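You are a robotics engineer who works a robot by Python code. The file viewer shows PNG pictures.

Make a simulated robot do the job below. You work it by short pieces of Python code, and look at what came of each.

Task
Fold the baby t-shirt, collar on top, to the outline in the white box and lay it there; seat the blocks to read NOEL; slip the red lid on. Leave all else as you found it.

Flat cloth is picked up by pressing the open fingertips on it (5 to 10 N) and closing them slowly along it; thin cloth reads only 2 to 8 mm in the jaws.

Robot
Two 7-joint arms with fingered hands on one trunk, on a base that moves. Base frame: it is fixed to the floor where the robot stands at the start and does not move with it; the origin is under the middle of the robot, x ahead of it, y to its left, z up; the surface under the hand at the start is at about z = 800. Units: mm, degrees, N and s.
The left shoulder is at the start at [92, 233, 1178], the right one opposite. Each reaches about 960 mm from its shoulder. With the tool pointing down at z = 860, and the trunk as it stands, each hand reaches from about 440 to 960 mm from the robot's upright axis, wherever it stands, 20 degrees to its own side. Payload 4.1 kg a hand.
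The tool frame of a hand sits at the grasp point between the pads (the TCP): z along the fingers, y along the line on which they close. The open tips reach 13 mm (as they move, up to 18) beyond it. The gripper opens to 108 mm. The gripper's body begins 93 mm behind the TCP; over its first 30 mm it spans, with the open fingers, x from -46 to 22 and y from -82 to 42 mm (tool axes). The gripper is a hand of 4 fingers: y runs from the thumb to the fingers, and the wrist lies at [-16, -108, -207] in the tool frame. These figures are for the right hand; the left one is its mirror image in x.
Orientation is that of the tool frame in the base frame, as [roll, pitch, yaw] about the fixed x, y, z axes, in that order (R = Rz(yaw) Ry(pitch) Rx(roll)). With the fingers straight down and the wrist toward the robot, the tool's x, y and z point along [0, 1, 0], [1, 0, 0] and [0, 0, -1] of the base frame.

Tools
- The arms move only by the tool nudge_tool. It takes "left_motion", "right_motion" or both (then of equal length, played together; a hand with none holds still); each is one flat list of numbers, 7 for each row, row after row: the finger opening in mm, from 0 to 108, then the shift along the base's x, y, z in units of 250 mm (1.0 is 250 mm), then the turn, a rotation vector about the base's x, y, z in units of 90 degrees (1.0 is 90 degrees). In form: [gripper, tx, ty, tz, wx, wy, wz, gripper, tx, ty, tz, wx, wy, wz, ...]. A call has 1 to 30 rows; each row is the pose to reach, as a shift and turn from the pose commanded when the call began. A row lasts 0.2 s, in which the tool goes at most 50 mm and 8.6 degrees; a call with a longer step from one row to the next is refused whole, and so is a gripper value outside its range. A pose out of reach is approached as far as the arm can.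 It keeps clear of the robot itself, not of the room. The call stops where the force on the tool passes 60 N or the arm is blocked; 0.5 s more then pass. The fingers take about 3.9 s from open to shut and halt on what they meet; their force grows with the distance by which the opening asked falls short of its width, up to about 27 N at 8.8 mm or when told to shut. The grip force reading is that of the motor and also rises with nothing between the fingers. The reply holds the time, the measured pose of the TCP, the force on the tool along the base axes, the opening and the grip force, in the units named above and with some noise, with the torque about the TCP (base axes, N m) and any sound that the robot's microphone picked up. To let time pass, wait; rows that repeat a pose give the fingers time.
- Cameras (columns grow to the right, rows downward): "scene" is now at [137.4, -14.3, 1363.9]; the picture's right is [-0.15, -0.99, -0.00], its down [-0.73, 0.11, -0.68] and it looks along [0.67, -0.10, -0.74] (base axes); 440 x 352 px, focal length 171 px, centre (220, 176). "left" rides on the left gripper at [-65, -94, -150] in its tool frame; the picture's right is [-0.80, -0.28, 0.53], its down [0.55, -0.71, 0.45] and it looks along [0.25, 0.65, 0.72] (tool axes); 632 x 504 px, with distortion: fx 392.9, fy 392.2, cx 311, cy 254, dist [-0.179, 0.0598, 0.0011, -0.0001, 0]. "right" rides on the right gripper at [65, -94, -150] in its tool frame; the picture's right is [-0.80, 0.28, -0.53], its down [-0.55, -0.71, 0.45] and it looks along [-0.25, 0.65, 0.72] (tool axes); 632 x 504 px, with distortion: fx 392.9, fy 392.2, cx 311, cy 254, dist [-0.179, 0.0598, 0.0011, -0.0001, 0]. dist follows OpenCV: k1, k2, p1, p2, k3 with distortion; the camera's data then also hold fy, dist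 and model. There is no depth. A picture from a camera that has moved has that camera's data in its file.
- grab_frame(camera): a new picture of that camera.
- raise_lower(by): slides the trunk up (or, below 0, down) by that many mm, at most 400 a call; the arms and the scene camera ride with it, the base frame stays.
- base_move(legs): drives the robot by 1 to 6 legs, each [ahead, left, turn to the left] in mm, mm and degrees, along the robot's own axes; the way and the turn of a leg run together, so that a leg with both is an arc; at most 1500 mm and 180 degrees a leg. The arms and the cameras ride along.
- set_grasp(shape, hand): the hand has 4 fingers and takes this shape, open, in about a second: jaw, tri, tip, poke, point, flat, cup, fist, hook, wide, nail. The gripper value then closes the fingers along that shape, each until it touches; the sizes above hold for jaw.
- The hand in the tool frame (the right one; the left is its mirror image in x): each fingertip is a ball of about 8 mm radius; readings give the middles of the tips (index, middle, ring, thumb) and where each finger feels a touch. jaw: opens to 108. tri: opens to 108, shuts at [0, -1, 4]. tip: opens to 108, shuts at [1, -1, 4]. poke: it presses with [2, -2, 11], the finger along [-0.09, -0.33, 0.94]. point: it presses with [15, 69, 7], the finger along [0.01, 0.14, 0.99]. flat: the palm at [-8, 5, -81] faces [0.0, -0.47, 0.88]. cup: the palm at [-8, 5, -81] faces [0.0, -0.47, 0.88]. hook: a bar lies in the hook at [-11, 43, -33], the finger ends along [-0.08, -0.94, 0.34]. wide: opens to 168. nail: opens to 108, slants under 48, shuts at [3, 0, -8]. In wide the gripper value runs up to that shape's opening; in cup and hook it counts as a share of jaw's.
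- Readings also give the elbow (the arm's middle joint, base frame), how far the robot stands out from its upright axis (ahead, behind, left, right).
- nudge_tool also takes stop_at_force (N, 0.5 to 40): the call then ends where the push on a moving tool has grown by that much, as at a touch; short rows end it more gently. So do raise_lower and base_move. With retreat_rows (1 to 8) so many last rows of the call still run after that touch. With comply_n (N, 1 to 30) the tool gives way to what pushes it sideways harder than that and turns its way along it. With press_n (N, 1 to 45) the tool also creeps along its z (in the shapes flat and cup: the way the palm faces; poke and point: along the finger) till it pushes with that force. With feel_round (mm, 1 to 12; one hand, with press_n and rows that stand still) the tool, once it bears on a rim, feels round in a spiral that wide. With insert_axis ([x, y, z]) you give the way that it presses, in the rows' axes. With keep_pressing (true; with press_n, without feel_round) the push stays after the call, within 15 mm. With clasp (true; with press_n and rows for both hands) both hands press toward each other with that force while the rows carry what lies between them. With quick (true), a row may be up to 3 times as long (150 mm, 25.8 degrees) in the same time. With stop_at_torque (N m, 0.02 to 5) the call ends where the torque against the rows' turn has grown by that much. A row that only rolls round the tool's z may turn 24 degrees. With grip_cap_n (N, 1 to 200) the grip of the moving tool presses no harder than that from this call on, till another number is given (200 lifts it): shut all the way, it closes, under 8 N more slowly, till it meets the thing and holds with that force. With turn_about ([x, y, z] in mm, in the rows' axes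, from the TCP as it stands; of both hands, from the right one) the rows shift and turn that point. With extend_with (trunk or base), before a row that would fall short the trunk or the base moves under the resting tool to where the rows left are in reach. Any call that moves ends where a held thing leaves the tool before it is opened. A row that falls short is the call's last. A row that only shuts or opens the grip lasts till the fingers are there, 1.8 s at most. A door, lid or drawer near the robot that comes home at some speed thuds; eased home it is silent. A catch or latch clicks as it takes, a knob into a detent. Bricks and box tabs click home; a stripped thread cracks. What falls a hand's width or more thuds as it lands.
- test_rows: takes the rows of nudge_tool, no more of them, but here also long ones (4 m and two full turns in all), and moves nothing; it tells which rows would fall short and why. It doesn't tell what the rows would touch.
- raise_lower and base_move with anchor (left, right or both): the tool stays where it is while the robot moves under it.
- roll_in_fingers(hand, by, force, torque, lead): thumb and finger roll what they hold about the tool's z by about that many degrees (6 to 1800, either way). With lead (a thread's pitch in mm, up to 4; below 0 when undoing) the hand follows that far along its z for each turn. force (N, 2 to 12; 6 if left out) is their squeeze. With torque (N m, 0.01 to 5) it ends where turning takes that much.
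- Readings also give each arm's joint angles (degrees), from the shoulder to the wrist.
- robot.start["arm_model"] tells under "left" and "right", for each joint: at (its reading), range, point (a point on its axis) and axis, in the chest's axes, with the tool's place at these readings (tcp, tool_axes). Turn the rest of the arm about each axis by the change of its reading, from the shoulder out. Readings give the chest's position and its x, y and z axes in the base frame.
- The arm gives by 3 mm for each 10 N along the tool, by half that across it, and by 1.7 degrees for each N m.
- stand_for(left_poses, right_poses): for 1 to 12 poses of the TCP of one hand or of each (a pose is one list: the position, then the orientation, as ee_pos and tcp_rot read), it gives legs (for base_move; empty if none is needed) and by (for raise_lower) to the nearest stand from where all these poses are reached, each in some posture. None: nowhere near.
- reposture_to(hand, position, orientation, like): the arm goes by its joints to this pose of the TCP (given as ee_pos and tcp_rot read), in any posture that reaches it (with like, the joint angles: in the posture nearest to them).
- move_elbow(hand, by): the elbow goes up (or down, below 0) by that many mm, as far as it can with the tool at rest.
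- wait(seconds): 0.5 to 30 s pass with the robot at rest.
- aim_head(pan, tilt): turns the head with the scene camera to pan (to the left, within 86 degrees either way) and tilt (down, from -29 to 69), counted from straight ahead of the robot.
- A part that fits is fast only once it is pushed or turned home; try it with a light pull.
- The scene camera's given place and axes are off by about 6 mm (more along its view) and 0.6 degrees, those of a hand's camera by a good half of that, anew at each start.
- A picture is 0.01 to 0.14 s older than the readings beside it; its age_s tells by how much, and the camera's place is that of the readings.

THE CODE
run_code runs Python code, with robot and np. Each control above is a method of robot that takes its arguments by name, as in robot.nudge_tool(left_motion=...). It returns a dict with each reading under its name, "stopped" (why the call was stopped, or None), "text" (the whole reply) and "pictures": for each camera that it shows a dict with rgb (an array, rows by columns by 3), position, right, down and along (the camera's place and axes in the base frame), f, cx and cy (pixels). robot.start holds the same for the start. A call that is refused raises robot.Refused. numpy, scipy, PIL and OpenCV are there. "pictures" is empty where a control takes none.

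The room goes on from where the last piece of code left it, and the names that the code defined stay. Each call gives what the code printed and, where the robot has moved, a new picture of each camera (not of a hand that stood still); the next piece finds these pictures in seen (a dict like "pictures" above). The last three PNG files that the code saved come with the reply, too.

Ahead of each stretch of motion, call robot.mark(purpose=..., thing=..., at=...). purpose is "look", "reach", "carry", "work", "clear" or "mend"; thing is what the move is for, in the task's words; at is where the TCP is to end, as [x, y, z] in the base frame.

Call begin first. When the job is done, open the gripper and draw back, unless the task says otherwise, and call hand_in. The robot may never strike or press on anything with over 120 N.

Request:
begin()

```text
The code runs in /workdir/runs/start0.
clock: 0.0
left_ee_pos: [673.8, 15.8, 1008.2]
left_tcp_rot: [-179.9, 0.0, 90.1]
left_ft_force: [0.0, 0.0, 0.0]
left_moment: [0.0, 0.0, 0.0]
left_width: 107.6
left_finger_force: 0.1
left_shape: jaw
left_fingertips: [[-9.6, 61.2, 3.6], [9.9, 62.0, 4.3], [28.2, 61.7, -0.6], [6.7, -61.5, 2.5]]
left_joint angles: [86.9, 39.6, -65.2, 89.6, -120.6, 83.2, -112.4]
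left_elbow: [457.0, 349.0, 1207.0]
right_ee_pos: [471.8, -473.0, 1049.2]
right_tcp_rot: [-179.9, -0.1, 90.0]
right_ft_force: [0.0, 0.0, 0.0]
right_moment: [0.0, 0.0, 0.0]
right_width: 108.0
right_finger_force: 0.1
right_shape: jaw
right_fingertips: [[9.1, 60.6, 3.8], [-10.4, 62.0, 4.2], [-28.7, 62.2, -0.1], [-7.3, -60.6, 1.0]]
right_joint angles: [2.1, 146.3, -34.9, 134.3, 58.4, -3.2, 75.3]
right_elbow: [88.0, -467.0, 1468.0]
trunk travel left (down, up): [-665.0, 275.0]
robot x, y, heading: [2.4, -1.1, 0.0]
stands out: [760.0, 290.0, 420.0, 550.0]
chest position: [4.1, -1.5, 1158.4]
chest axes: [[1.0, 0.0, -0.0036], [0.0, 1.0, 0.0013], [0.0036, -0.0013, 1.0]]
head pan, tilt: [-8.6, 47.2]
at 0 s; pictures: scene, right, left
```

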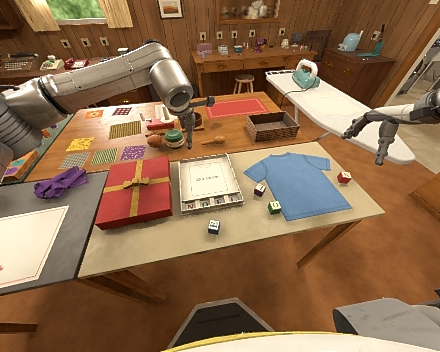

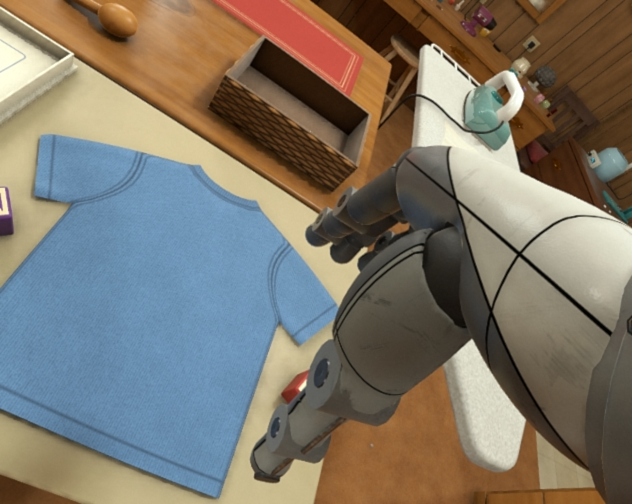

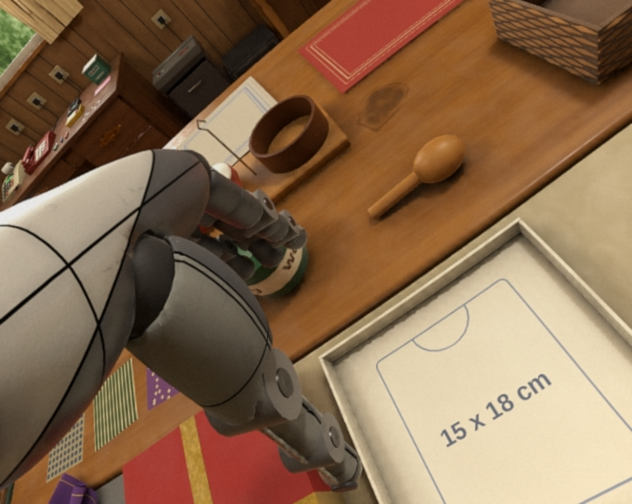

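```python
import numpy as np, cv2, json
from PIL import Image
from scipy.spatial.transform import Rotation as Rot
S=robot.start
print(S.keys())
for k,v in S['pictures'].items():
    print(k,{a:(b if a!='rgb' else b.shape) for a,b in v.items()})
print(json.dumps(S['arm_model'],default=lambda o:np.asarray(o).tolist()))
def save(img,name):
    Image.fromarray(np.ascontiguousarray(img)).save(name)
def crop(p,x0,y0,x1,y1,s,name):
    im=p['rgb'] if isinstance(p,dict) else p
    c=cv2.resize(np.ascontiguousarray(im[y0:y1,x0:x1]),None,fx=s,fy=s,interpolation=cv2.INTER_CUBIC)
    save(c,name); return c
crop(S['pictures']['scene'],80,120,400,290,5,'a.png')
```

```text
dict_keys(['stopped', 'text', 'clock', 'left_ee_pos', 'left_tcp_rot', 'left_ft_force', 'left_moment', 'left_width', 'left_finger_force', 'left_shape', 'left_fingertips', 'left_joint angles', 'left_elbow', 'right_ee_pos', 'right_tcp_rot', 'right_ft_force', 'right_moment', 'right_width', 'right_finger_force', 'right_shape', 'right_fingertips', 'right_joint angles', 'right_elbow', 'trunk travel left (down, up)', 'robot x, y, heading', 'stands out', 'chest position', 'chest axes', 'head pan, tilt', 'pictures', 'arm_model'])
scene {'position': array([ 137.4,  -14.3, 1363.9]), 'right': array([-1.502e-01, -9.887e-01, -7.000e-04]), 'down': array([-0.7277,  0.1111, -0.6769]), 'along': array([ 0.6693, -0.1012, -0.7361]), 'f': 170.6, 'cx': 220.0, 'cy': 176.0, 'age_s': 0.04, 'rgb': (352, 440, 3)}
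right {'position': array([ 377.6, -407.9, 1200. ]), 'right': array([ 0.2837, -0.7993,  0.5298]), 'down': array([-0.7073, -0.5475, -0.4472]), 'along': array([ 0.6474, -0.2479, -0.7207]), 'f': 392.9, 'cx': 311.0, 'cy': 254.0, 'fy': 392.2, 'dist': array([-1.79e-01,  5.98e-02,  1.10e-03, -1.00e-04,  0.00e+00]), 'model': 'radial', 'age_s': 0.013, 'rgb': (504, 632, 3)}
left {'position': array([ 580.1,  -48.2, 1159. ]), 'right': array([-0.284 , -0.7978, -0.5319]), 'down': array([-0.7072,  0.5489, -0.4456]), 'along': array([ 0.6475,  0.2495, -0.7201]), 'f': 392.9, 'cx': 311.0, 'cy': 254.0, 'fy': 392.2, 'dist': array([-1.79e-01,  5.98e-02,  1.10e-03, -1.00e-04,  0.00e+00]), 'model': 'radial', 'age_s': 0.031, 'rgb': (504, 632, 3)}
{"left": {"at": [86.91, 39.56, -65.2, 89.58, -120.55, 83.18, -112.4], "range": [[-66.0, 170.0], [-23.0, 147.0], [-147.0, 147.0], [2.0, 144.0], [-164.0, 164.0], [-115.0, 115.0], [-172.0, 172.0]], "point": [[65.9, 167.1, 0.3], [87.5, 234.7, 20.0], [193.5, 278.1, 27.7], [452.5, 350.6, 50.2], [521.1, 265.8, 66.8], [557.1, 34.9, 61.1], [590.5, 34.9, 17.4]], "axis": [[0.0011, -0.9557, -0.2943], [0.0505, -0.2939, 0.9545], [-0.9231, -0.3785, -0.0677], [0.114, -0.1014, -0.9883], [-0.3739, 0.9173, -0.1373], [0.7347, 0.3832, 0.5598], [-0.6065, 0.0012, 0.7951]], "slides": [false, false, false, false, false, false, false], "tcp": [666.6, 18.3, -145.2], "tool_axes": [[-0.0011, 1.0, -0.0024], [1.0, 0.0012, 0.0059], [0.0059, -0.0024, -1.0]]}, "right": {"at": [2.08, 146.27, -34.85, 134.33, 58.36, -3.2, 75.3], "range": [[-66.0, 170.0], [-23.0, 147.0], [-147.0, 147.0], [2.0, 144.0], [-164.0, 164.0], [-115.0, 115.0], [-172.0, 172.0]], "point": [[65.9, -164.2, 0.7], [66.6, -237.8, 0.9], [63.7, -301.4, 96.4], [83.1, -464.8, 310.4], [166.2, -481.9, 239.9], [354.8, -486.4, 101.9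], [388.2, -486.5, 58.2]], "axis": [[-0.0011, -0.955, 0.2967], [-0.9992, -0.0108, -0.0383], [-0.0259, -0.5544, 0.8318], [0.5463, 0.6891, 0.4762], [0.617, 0.0535, -0.7851], [0.7689, -0.2538, 0.5869], [0.6067, -0.0005, -0.795]], "slides": [false, false, false, false, false, false, false], "tcp": [464.3, -470.4, -104.4], "tool_axes": [[0.0004, 1.0, -0.0004], [1.0, -0.0004, 0.0061], [0.0061, -0.0004, -1.0]]}}
at 0 s; pictures: a.png
```

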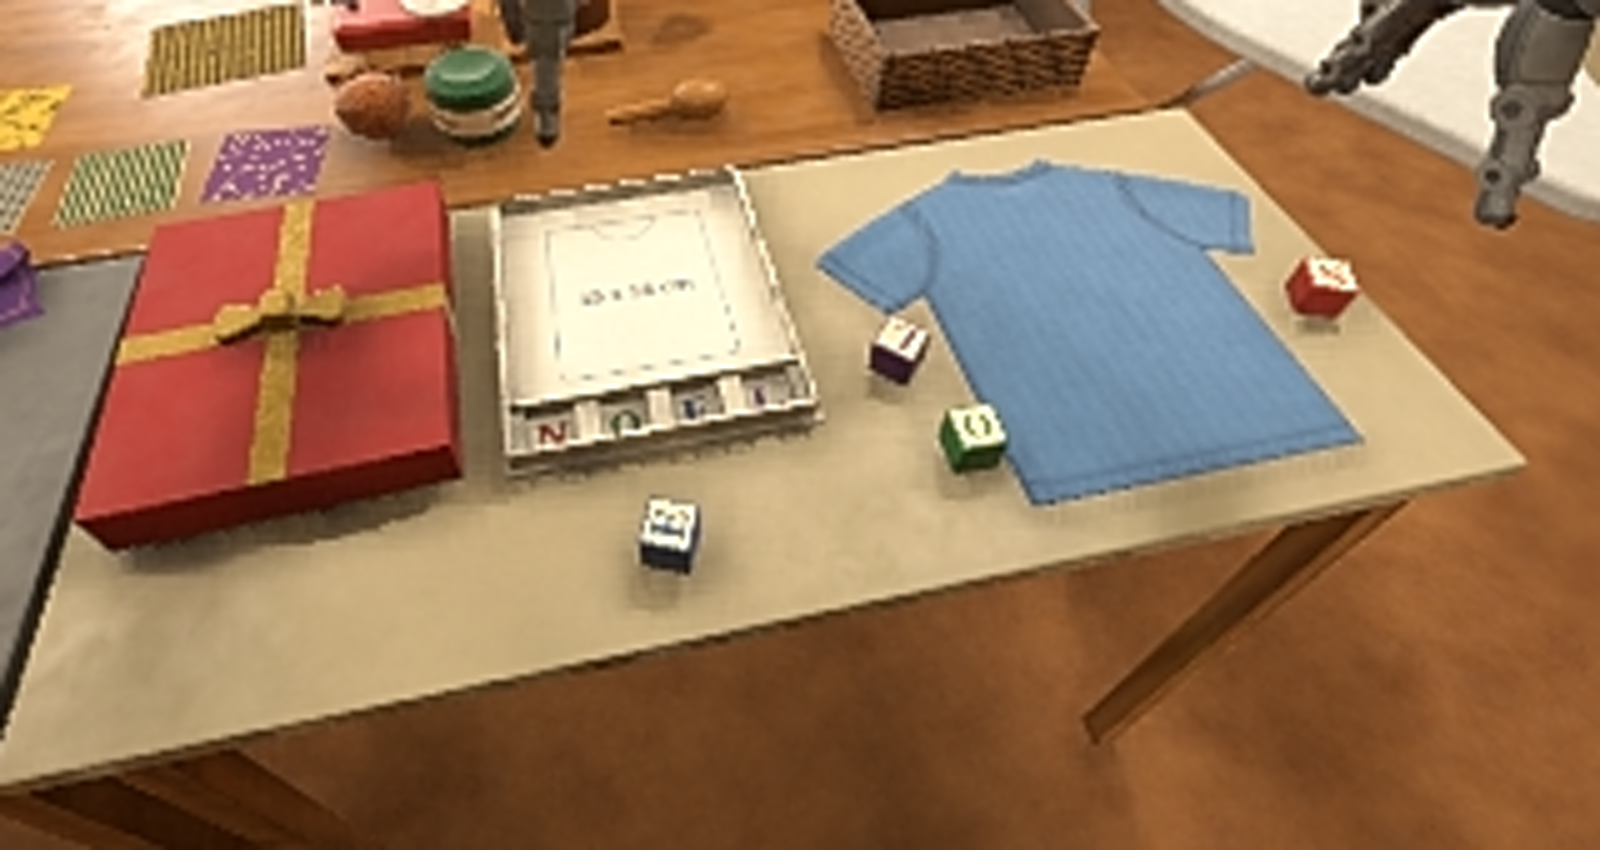

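```python
def cam_K(p):
    K=np.array([[p['f'],0,p['cx']],[0,p.get('fy',p['f']),p['cy']],[0,0,1.]])
    d=np.array(p.get('dist',np.zeros(5)),float)
    Rm=np.stack([p['right'],p['down'],p['along']]).astype(float)
    return K,d,Rm,np.array(p['position'],float)
def proj(p,P):
    K,d,Rm,c=cam_K(p)
    P=np.asarray(P,float); sh=P.shape[:-1]
    Q=(P.reshape(-1,3)-c)@Rm.T
    x=Q[:,0]/Q[:,2]; y=Q[:,1]/Q[:,2]; r2=x*x+y*y
    k=1+d[0]*r2+d[1]*r2**2+d[4]*r2**3
    xd=x*k+2*d[2]*x*y+d[3]*(r2+2*x*x); yd=y*k+d[2]*(r2+2*y*y)+2*d[3]*x*y
    uv=np.stack([K[0,0]*xd+K[0,2],K[1,1]*yd+K[1,2]],-1)
    uv[Q[:,2]<=1]=-1e4
    return uv.reshape(sh+(2,))
def ray(p,u,v):
    K,d,Rm,c=cam_K(p)
    xy=cv2.undistortPointsIter(np.array([[[u,v]]],float),K,d,None,None,(3,100,1e-9))[0,0]
    r=Rm.T@np.array([xy[0],xy[1],1.]); return c,r/np.linalg.norm(r)
def hit(p,u,v,z):
    c,r=ray(p,u,v); return c+r*(z-c[2])/r[2]
def tri(obs):
    A=np.zeros((3,3));b=np.zeros(3);rs=[]
    for p,u,v in obs:
        c,r=ray(p,u,v);M=np.eye(3)-np.outer(r,r);A+=M;b+=M@c;rs.append((M,c))
    X=np.linalg.solve(A,b)
    return X,[round(float(np.linalg.norm(M@(X-c))),1) for M,c in rs]
def top(p,x0,x1,y0,y1,z,s=2,name=None,grid=50):
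    # picture up = +x, left = +y
    xs=x1-np.arange(int((x1-x0)*s))/s; ys=y1-np.arange(int((y1-y0)*s))/s
    X,Y=np.meshgrid(xs,ys,indexing='ij')
    uv=proj(p,np.stack([X,Y,np.full_like(X,z)],-1)).astype(np.float32)
    im=cv2.remap(np.ascontiguousarray(p['rgb']),uv[...,0],uv[...,1],cv2.INTER_CUBIC)
    if grid:
        ov=im.copy()
        for x in range(int(np.ceil(x0/grid)*grid),int(x1)+1,grid):
            r=int(round((x1-x)*s)); cv2.line(ov,(0,r),(im.shape[1],r),(0,255,255),1)
        for y in range(int(np.ceil(y0/grid)*grid),int(y1)+1,grid):
            c=int(round((y1-y)*s)); cv2.line(ov,(c,0),(c,im.shape[0]),(0,255,255),1)
        im=cv2.addWeighted(ov,0.35,im,0.65,0)
        for x in range(int(np.ceil(x0/grid)*grid),int(x1)+1,grid):
            r=int(round((x1-x)*s)); cv2.putText(im,str(x),(2,r-2),0,0.45,(255,0,255),1)
        for y in range(int(np.ceil(y0/grid)*grid),int(y1)+1,grid):
            c=int(round((y1-y)*s)); cv2.putText(im,str(y),(c+2,12),0,0.45,(255,0,255),1)
    if name: save(im,name)
    return im
np.set_printoptions(precision=1,suppress=True,linewidth=150)
P0=S['pictures']
top(P0['scene'],350,950,-700,450,800,1.4,'a.png')
top(P0['right'],380,900,-700,-100,800,2,'b.png')
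top(P0['left'],550,950,-200,300,800,2.4,'c.png')
```

```text
at 0 s; pictures: a.png, b.png, c.png
```

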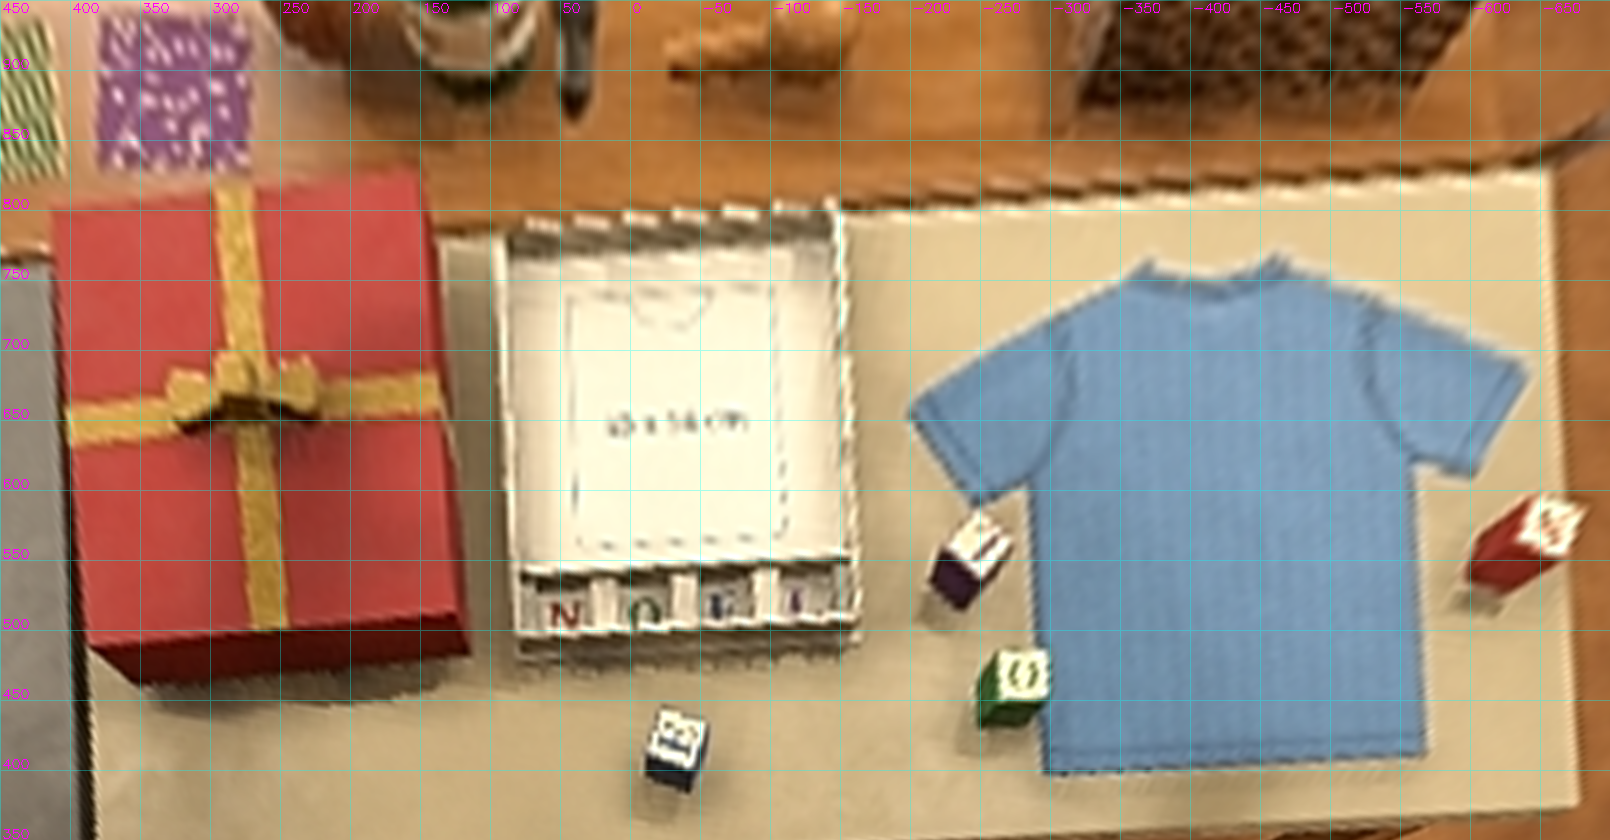

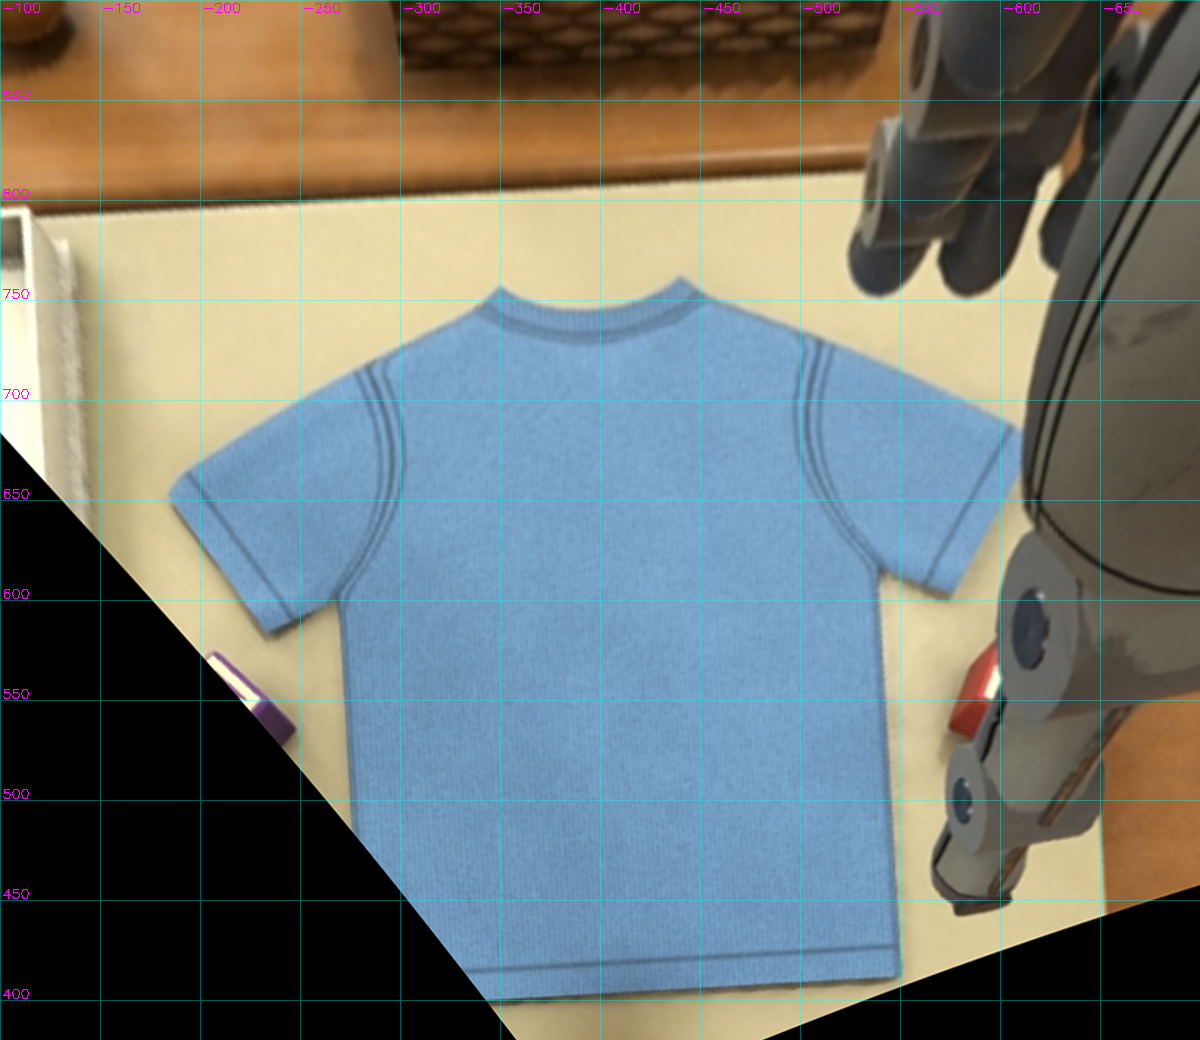

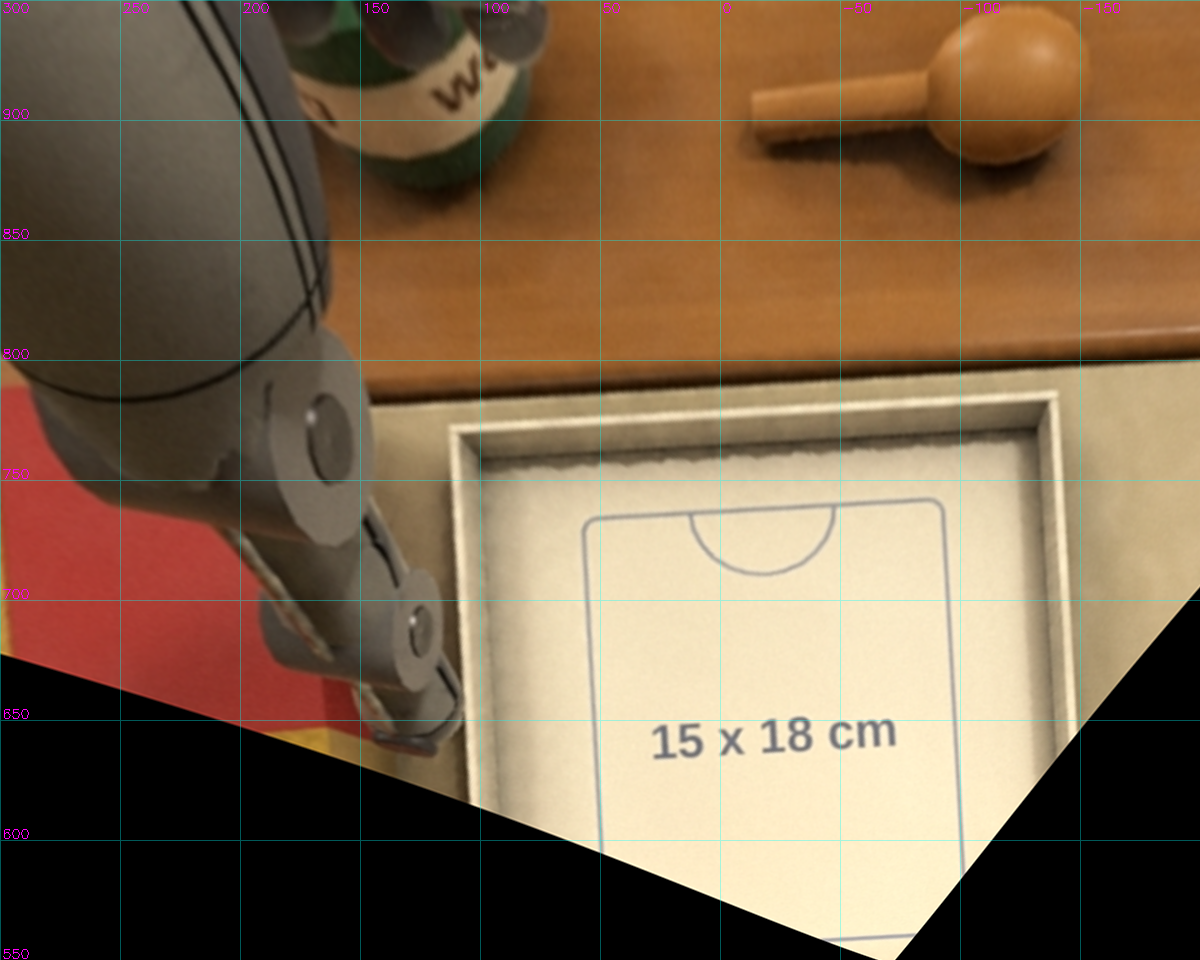

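```python
print([m for m in dir(robot) if not m.startswith('_')])
AM=S['arm_model']
def fk(hand,q,full=False):
    m=AM[hand]; R=np.eye(3); t=np.zeros(3); pts=[];axs=[]
    for i in range(7):
        a=np.array(m['axis'][i]); a=a/np.linalg.norm(a); p=np.array(m['point'][i])
        pts.append(R@p+t); axs.append(R@a)
        Ri=Rot.from_rotvec(a*np.radians(q[i]-m['at'][i])).as_matrix()
        t=t+R@(p-Ri@p); R=R@Ri
    T=R@np.array(m['tcp'])+t; Rt=R@np.array(m['tool_axes']).T
    return (T,Rt,np.array(pts),np.array(axs)) if full else (T,Rt)
def ik(hand,P,Rt,q0,it=80,center=0.02):
    m=AM[hand]; rg=np.array(m['range']); q=np.array(q0,float); mid=rg.mean(1); half=(rg[:,1]-rg[:,0])/2
    for k in range(it):
        T,Rc,pts,axs=fk(hand,q,True)
        e=np.r_[(P-T)/300,Rot.from_matrix(Rt@Rc.T).as_rotvec()]
        J=np.vstack([np.cross(axs,T-pts).T/300,axs.T])
        Jp=J.T@np.linalg.inv(J@J.T+1e-3*np.eye(6))
        g=-center*((q-mid)/half)**5*10*(k<it-15)
        dq=Jp@e+(np.eye(7)-Jp@J)@g
        dq*=min(1,0.3/(np.abs(dq).max()+1e-9))
        q=np.clip(q+np.degrees(dq),rg[:,0]+1,rg[:,1]-1)
    T,Rc=fk(hand,q)
    return q,np.linalg.norm(P-T),np.degrees(np.linalg.norm(Rot.from_matrix(Rt@Rc.T).as_rotvec())),np.minimum(q-rg[:,0],rg[:,1]-q).min()
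RN=np.array([[0,1,0],[1,0,0],[0,0,-1.]]).T
def Rz(a): return Rot.from_euler('z',a,degrees=True).as_matrix()
def Rx(a): return Rot.from_euler('x',a,degrees=True).as_matrix()
def Ry(a): return Rot.from_euler('y',a,degrees=True).as_matrix()
def Ryaw(a): return Rz(a)@RN
def rpy(R): return Rot.from_matrix(R).as_euler('xyz',degrees=True)
for h in ['left','right']:
    print(h,fk(h,AM[h]['at'],True)[2])
crop(P0['right'],0,100,380,504,3,'a.png')
crop(P0['scene'],245,165,365,225,12,'b.png')
crop(P0['scene'],170,145,260,245,12,'c.png')
```

```text
['Refused', 'start']
left [[ 65.9 167.1   0.3]
 [ 87.5 234.7  20. ]
 [193.5 278.1  27.7]
 [452.5 350.6  50.2]
 [521.1 265.8  66.8]
 [557.1  34.9  61.1]
 [590.5  34.9  17.4]]
right [[  65.9 -164.2    0.7]
 [  66.6 -237.8    0.9]
 [  63.7 -301.4   96.4]
 [  83.1 -464.8  310.4]
 [ 166.2 -481.9  239.9]
 [ 354.8 -486.4  101.9]
 [ 388.2 -486.5   58.2]]
at 0 s; pictures: a.png, b.png, c.png
```

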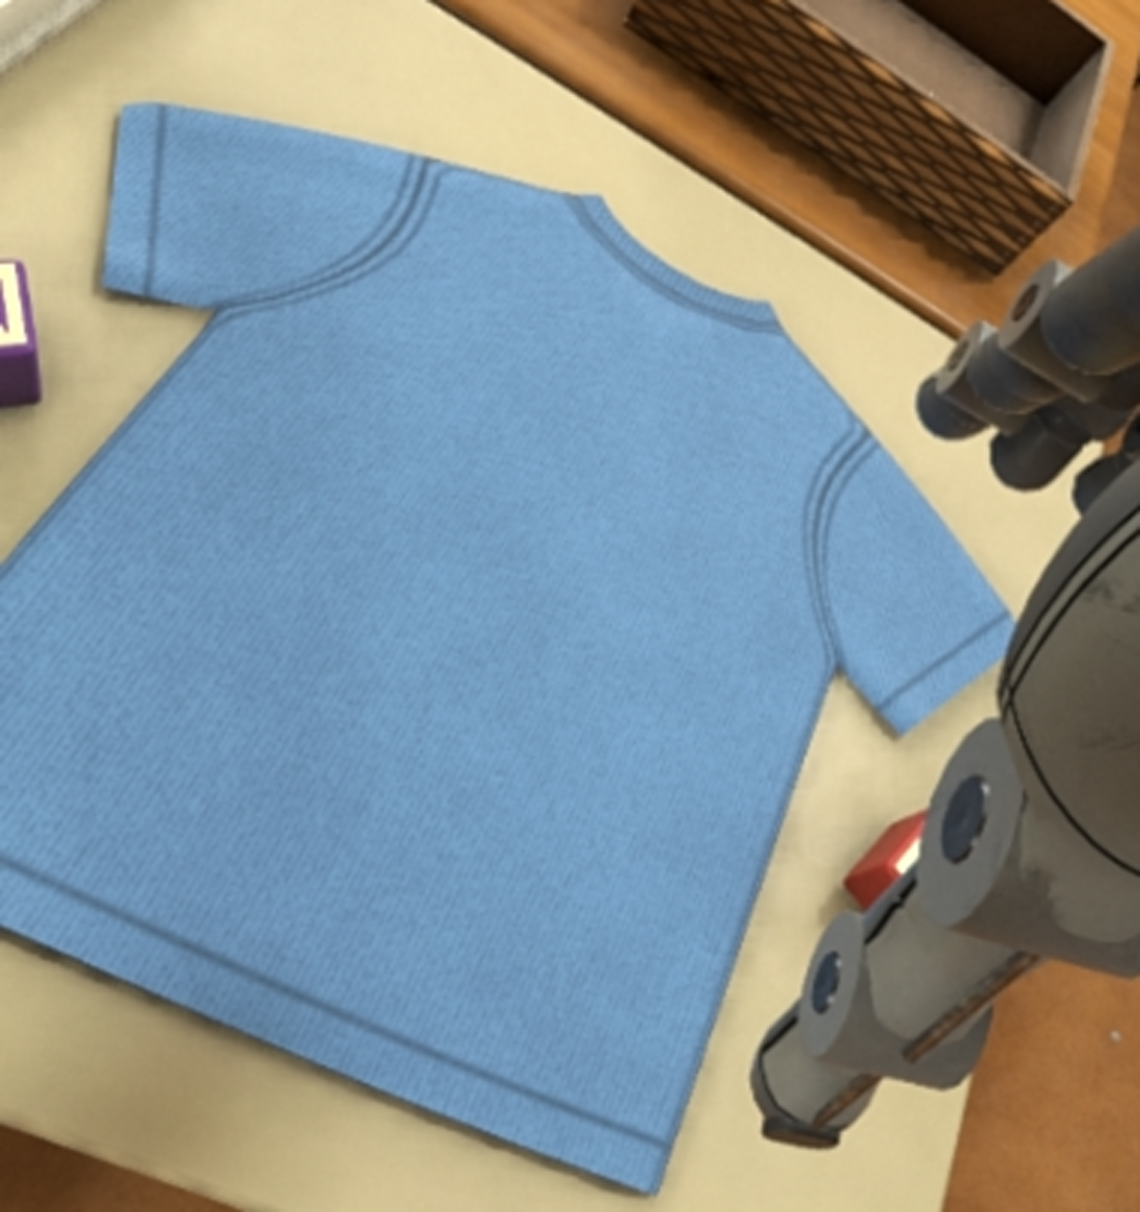

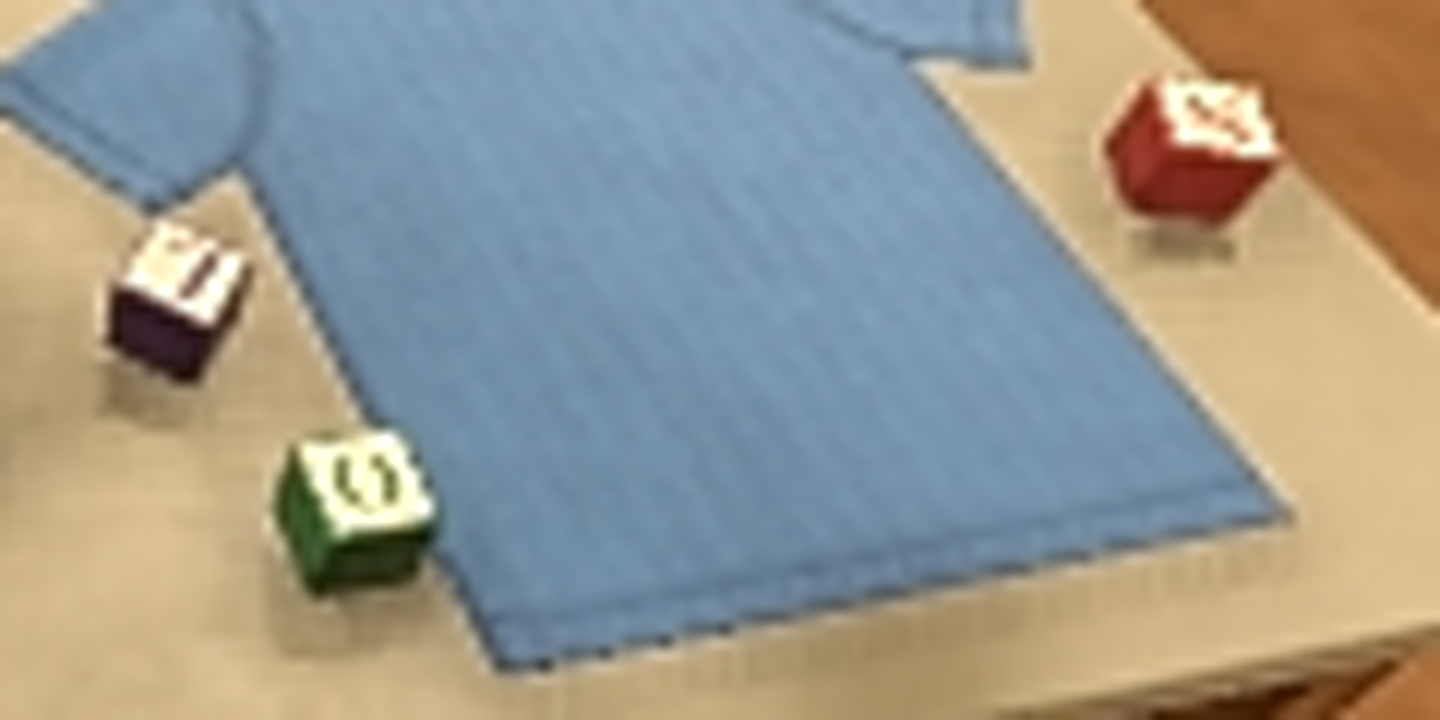

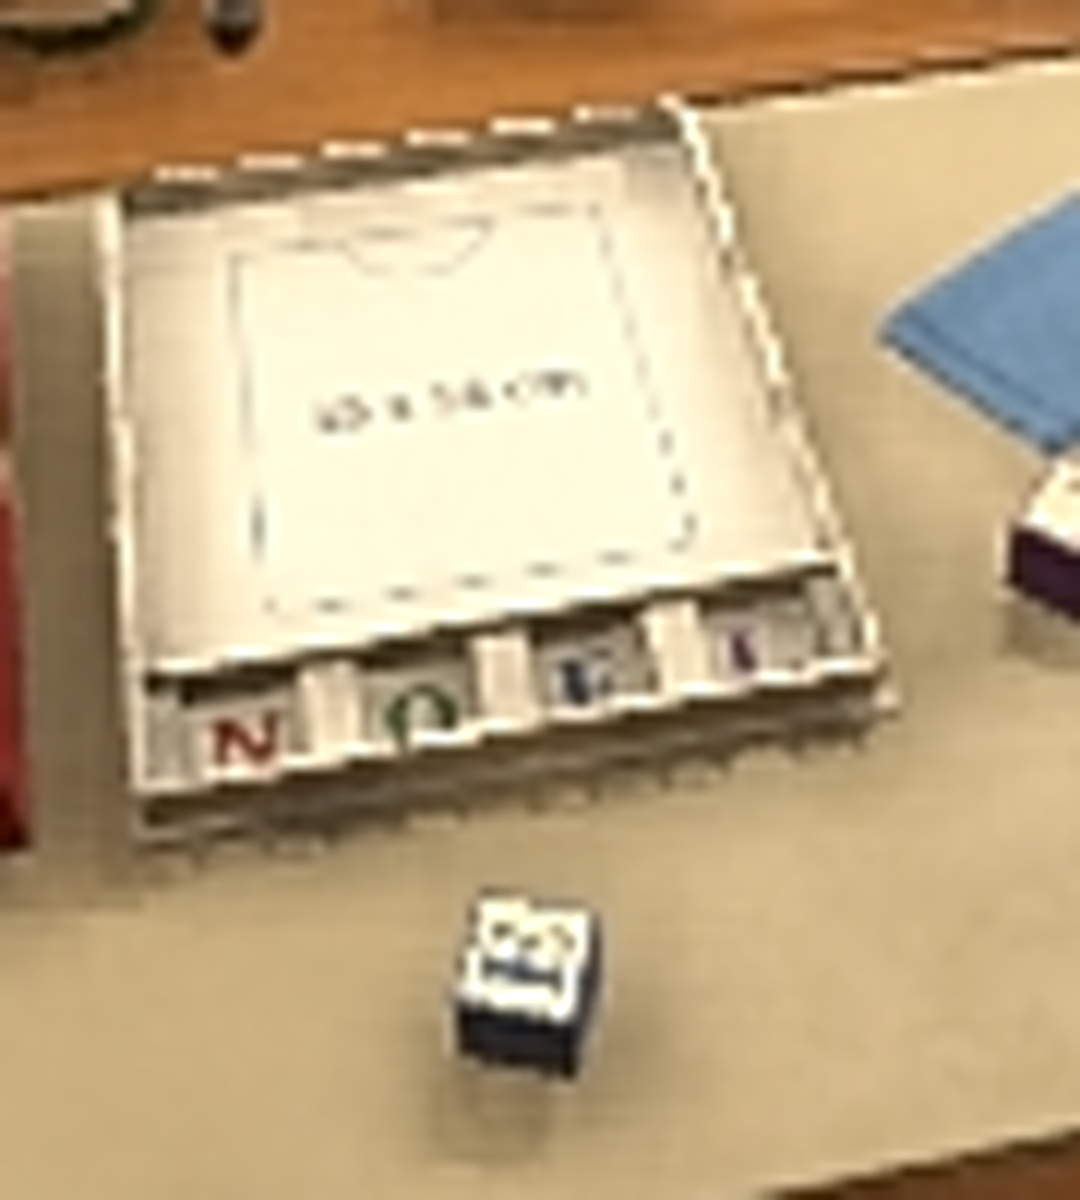

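```python
def bluemask(rgb):
    r,g,b=[rgb[...,i].astype(int) for i in range(3)]
    return ((b-r>12)&(b>=g)&(g-r>5)&(b>45)).astype(np.uint8)
def contour_top(p,z=801,box=(350,850,-700,-100),s=2):
    x0,x1,y0,y1=box
    im=top(p,x0,x1,y0,y1,z,s,None,0)
    m=bluemask(im); m=cv2.morphologyEx(m,cv2.MORPH_OPEN,np.ones((3,3),np.uint8)); m=cv2.morphologyEx(m,cv2.MORPH_CLOSE,np.ones((5,5),np.uint8))
    cs,_=cv2.findContours(m,cv2.RETR_EXTERNAL,cv2.CHAIN_APPROX_NONE)
    c=max(cs,key=cv2.contourArea)
    ap=cv2.approxPolyDP(c,3*s/2,True)[:,0]
    f=lambda c:np.stack([x1-c[:,1]/s,y1-c[:,0]/s],1)
    return f(c[:,0]),f(ap)
cr,ar=contour_top(P0['right']); cs_,as_=contour_top(P0['scene'])
print(ar);print(as_)
# outline corners in left camera
print([hit(P0['left'],*uv,803) for uv in [(376,362),(507,277)]])
print('box far corners',tri([(P0['left'],520.5,219),(P0['right'],74,55)]))
```

```text
[[ 683.  -611. ]
 [ 712.5 -553. ]
 [ 748.5 -458. ]
 [ 759.5 -441. ]
 [ 748.  -418.5]
 [ 744.  -397.5]
 [ 745.  -374.5]
 [ 754.5 -349. ]
 [ 740.  -330.5]
 [ 708.5 -266.5]
 [ 679.  -216.5]
 [ 661.  -190.5]
 [ 651.  -185.5]
 [ 584.  -233.5]
 [ 599.5 -266. ]
 [ 598.5 -269. ]
 [ 483.5 -276.5]
 [ 400.  -343. ]
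 [ 410.5 -533. ]
 [ 413.5 -549.5]
 [ 613.  -539. ]
 [ 614.  -543. ]
 [ 604.  -575.5]
 [ 666.  -611. ]]
[[ 686.  -631.5]
 [ 710.  -586. ]
 [ 715.  -568.5]
 [ 724.  -552.5]
 [ 727.5 -535. ]
 [ 737.  -518.5]
 [ 742.  -498. ]
 [ 748.  -487.5]
 [ 754.  -466.5]
 [ 758.5 -460. ]
 [ 745.5 -418.5]
 [ 747.  -389.5]
 [ 754.  -366.5]
 [ 741.5 -346.5]
 [ 701.  -264.5]
 [ 663.  -206.5]
 [ 657.  -203.5]
 [ 645.5 -206.5]
 [ 593.5 -244. ]
 [ 591.5 -250. ]
 [ 603.5 -274. ]
 [ 604.  -281. ]
 [ 601.  -285. ]
 [ 493.  -291. ]
 [ 484.  -299. ]
 [ 473.5 -301. ]
 [ 453.5 -300. ]
 [ 440.  -292.5]
 [ 400.5 -297.5]
 [ 398.  -304. ]
 [ 411.5 -557. ]
 [ 414.  -561.5]
 [ 419.5 -564. ]
 [ 609.  -556. ]
 [ 617.5 -561. ]
 [ 620.5 -568. ]
 [ 613.5 -590. ]
 [ 613.5 -597. ]
 [ 619.  -603.5]
 [ 673.5 -634.5]
 [ 681.  -635. ]]
[array([733. ,  54.2, 803. ]), array([738.4, -94.6, 803. ])]
box far corners (array([ 769.4, -134. ,  824.4]), [0.5, 0.5])
at 0 s; pictures: none, as the robot has not moved
```

```python
from scipy.optimize import least_squares
def corr(p,w,t=(0,0,0)):
    q=dict(p); Rm=np.stack([p['right'],p['down'],p['along']]).astype(float)
    Rn=Rot.from_rotvec(np.radians(w)).as_matrix()@Rm
    q['right'],q['down'],q['along']=Rn; q['position']=np.array(p['position'])+Rm.T@np.array(t,float); return q
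ps=P0['scene']
W=np.array([[413,-550,801],[759.5,-441,801],[755,-349,801],[652,-184,801],[583,-235,801],[602,-576,801],[600,-269,801],[614,-540,801],[769.4,-134,824.4],[735,56,803],[742,-92,803]])
U=np.array([[80+1364/5,120+440/5],[80+1042/5,120+160/5],[80+950/5,120+172/5],[80+817/5,120+263/5],[80+890/5,120+314/5],[80+1254/5,120+254/5],[80+925/5,120+294/5],[80+1205/5,120+250/5],[170+675/12,145+100/12],[170+232/12,145+255/12],[170+600/12,145+205/12]])-0.5
f=lambda x:np.r_[(proj(corr(ps,x[:3],x[3:]),W)-U).ravel()/0.6,x[:3]/0.6,x[3:]/5]
sol=least_squares(f,np.zeros(6)); SC=sol.x; print(np.round(SC,2).tolist(),(proj(corr(ps,SC[:3],SC[3:]),W)-U).T)
def sc(p): return corr(p,SC[:3],SC[3:])
top(sc(ps),350,850,-680,420,830,1.45,'a.png')
top(sc(ps),350,850,-680,420,800,1.45,'b.png')
```

```text
[0.21, 0.77, -0.25, 0.03, 0.34, 4.64] [[-0.1 -0.8  0.4 -0.5  0.3 -0.5 -0.2  0.4  1.4 -0.3 -0.1]
 [-0.7  0.   0.1  0.4  0.4  0.2  0.5  0.   0.2 -0.4 -0.6]]
at 0 s; pictures: a.png, b.png
```

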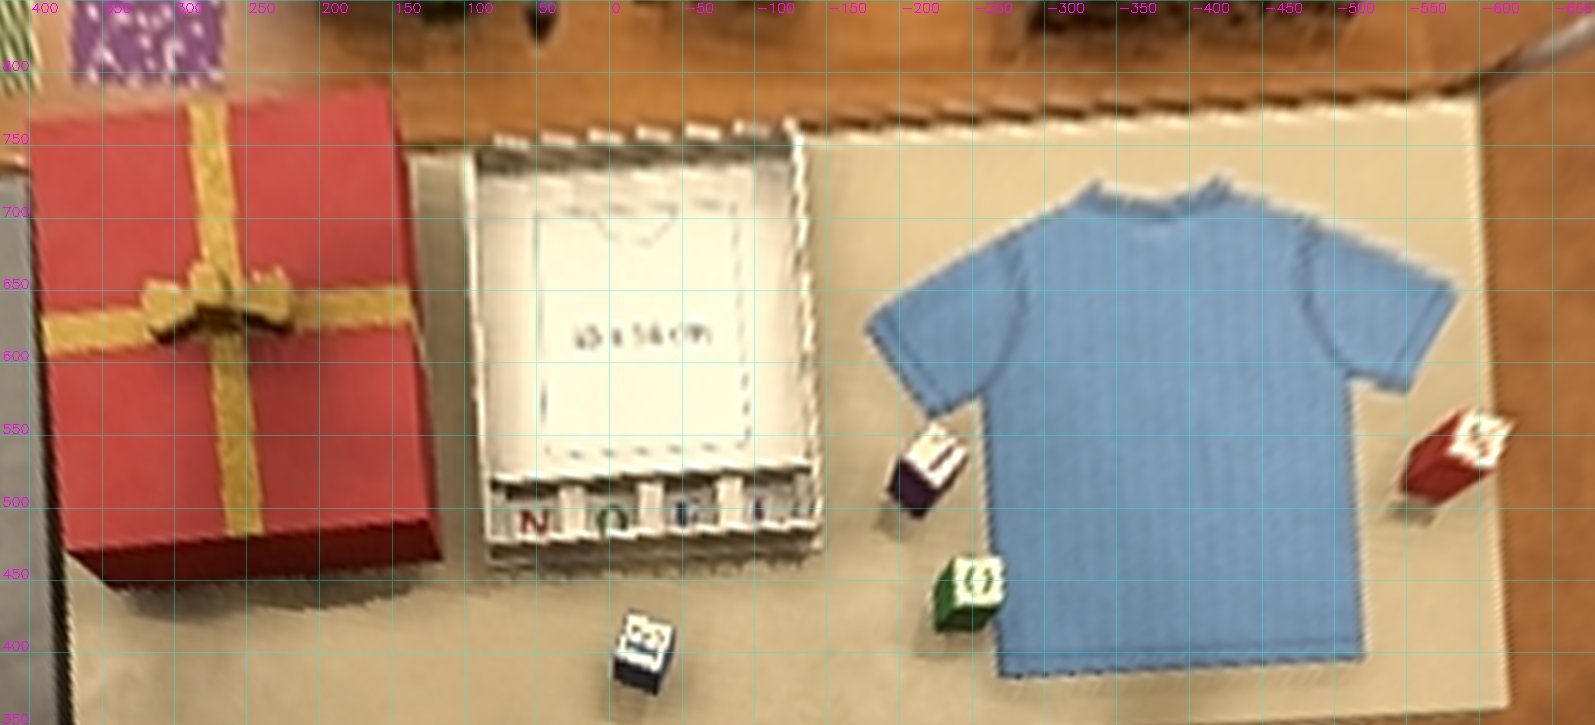

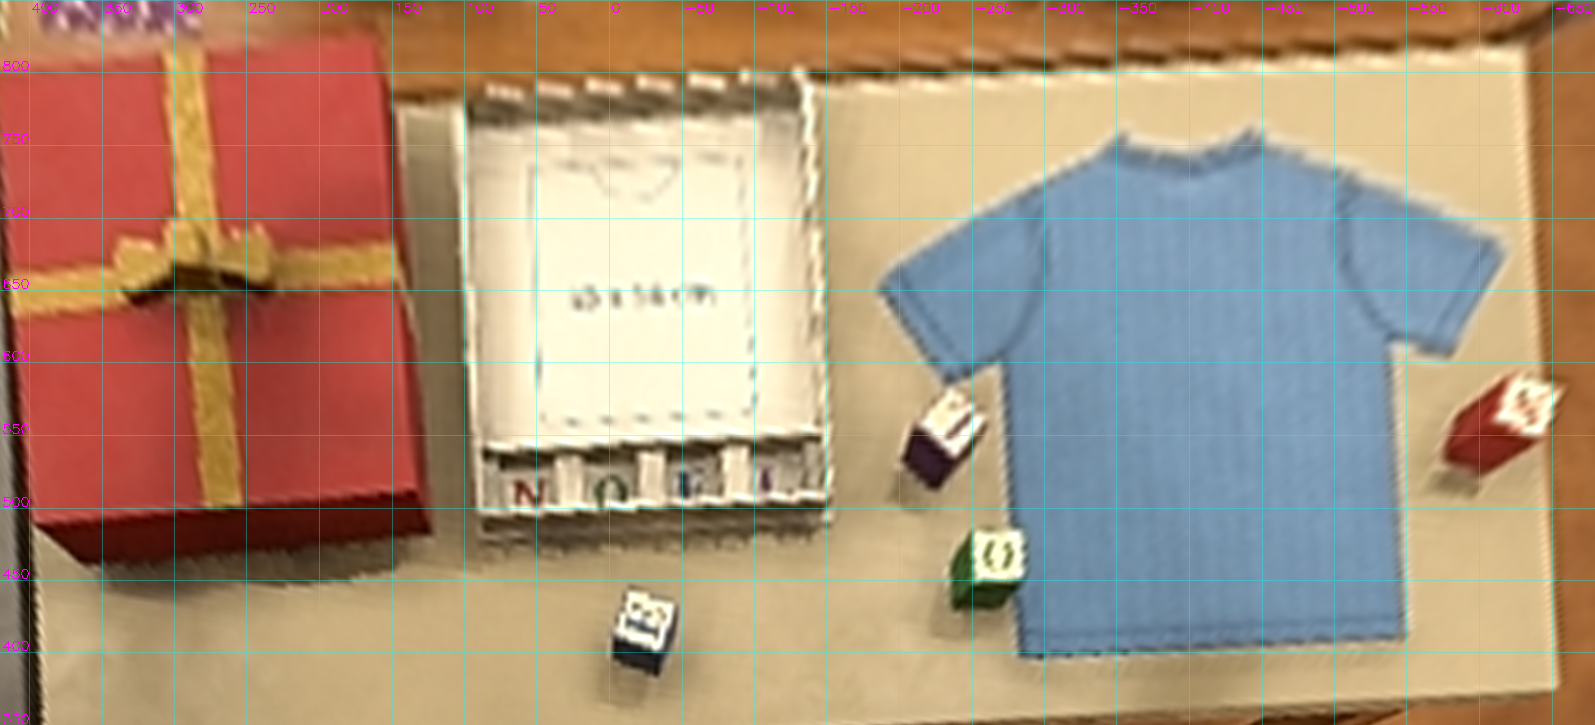

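```python
def yawscan(hand,Pw,base=(0,-410,0),dz=0,q0=None):
    Rb=Rz(base[2]); ch=np.array([base[0],base[1],1158.4+dz])
    P=Rb.T@(np.array(Pw,float)-ch)
    q0=AM[hand]['at'] if q0 is None else q0
    out={}
    qn,*_=ik(hand,P,Rb.T@Ryaw(0),q0,200)
    for sgn in (1,-1):
        q=qn.copy()
        for a in range(0,sgn*226,sgn*15):
            q,ep,er,mg=ik(hand,P,Rb.T@Ryaw(a),q,60)
            if ep>2 or er>1: break
            out[a]=(q.copy(),mg)
    return out
for hand in ['left','right']:
  for dz in (0,150,270):
    for Pw in [(420,-300,812),(420,-520,812),(640,-210,812),(660,-590,812),(480,-410,812)]:
        o=yawscan(hand,Pw,dz=dz)
        if o: print(hand,dz,Pw,min(o),max(o),o[0][0] if 0 in o else None)
        else: print(hand,dz,Pw,None)
print('board nose',hit(sc(ps),414,160,900),hit(sc(ps),414,160,850),tri([(sc(ps),412,161),(P0['right'],495,470)]))
print('floor',[hit(sc(ps),u,v,0) for u,v in [(439,300),(335,305),(280,325),(439,200),(298,268)]])
```

```text
left 0 (420, -300, 812) -150 225 [  87.4   43.1 -103.7  136.  -142.8   83.3  -57.4]
left 0 (420, -520, 812) -195 225 [ 107.3    6.  -106.4  107.2 -120.7   73.6  -45.8]
left 0 (640, -210, 812) -30 225 [  77.6   58.1  -90.6   99.8 -130.4   53.5 -103.1]
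left 0 (660, -590, 812) -45 45 [  95.3    3.9 -100.4   55.9 -112.5   58.1  -94.6]
left 0 (480, -410, 812) -165 225 [  97.4   26.8 -105.7  115.9 -131.5   73.7  -56.8]
left 150 (420, -300, 812) 0 225 [  72.6   34.1 -112.7  120.8 -160.3   79.1  -54.2]
left 150 (420, -520, 812) -165 225 [  87.3   -1.3 -113.9   93.5 -136.3   74.   -46.2]
left 150 (640, -210, 812) -105 150 [  63.8   47.8  -90.6   86.7 -145.1   46.5  -98.2]
left 150 (660, -590, 812) -45 15 [  79.3   -7.6 -103.5   34.4 -120.6   48.5  -98.4]
left 150 (480, -410, 812) -150 225 [  82.2   17.7 -113.4  102.  -146.1   70.4  -53.1]
left 270 (420, -300, 812) None
left 270 (420, -520, 812) -30 90 [  70.7   -5.8 -118.7   75.7 -146.8   68.5  -50.7]
left 270 (640, -210, 812) -90 90 [  55.    36.8  -91.5   67.8 -153.3   36.6  -96.1]
left 270 (660, -590, 812) None
left 270 (480, -410, 812) -15 225 [  70.3   10.2 -118.9   84.  -154.1   63.   -52.4]
right 0 (420, -300, 812) None
right 0 (420, -520, 812) None
right 0 (640, -210, 812) None
right 0 (660, -590, 812) None
right 0 (480, -410, 812) None
right 150 (420, -300, 812) None
right 150 (420, -520, 812) -90 225 [ -4.3  17.4 -47.2 120.4 -18.7 -80.   48.9]
right 150 (640, -210, 812) None
right 150 (660, -590, 812) None
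right 150 (480, -410, 812) -75 225 [ 11.9   9.2 -55.8 105.1 -17.  -84.8  59.9]
right 270 (420, -300, 812) -60 225 [ 12.9  -0.2 -71.6  77.8 -24.9 -73.4  81.6]
right 270 (420, -520, 812) -120 225 [ -1.5  22.3 -55.1 100.1 -22.2 -62.3  66.1]
right 270 (640, -210, 812) None
right 270 (660, -590, 812) None
right 270 (480, -410, 812) -105 225 [ 12.5  11.  -62.3  85.5 -19.4 -67.1  73. ]
board nose [ 522.  -830.1  900. ] [ 563.4 -918.7  850. ] (array([ 545.5, -868.6,  868.1]), [3.4, 3.4])
floor [array([   88.9, -1405.2,     0. ]), array([ 161.5, -736.3,    0. ]), array([ 120.5, -356.2,    0. ]), array([  748.8, -2159.5,     0. ]), array([ 397. , -600.8,    0. ])]
at 0 s; pictures: none, as the robot has not moved
```

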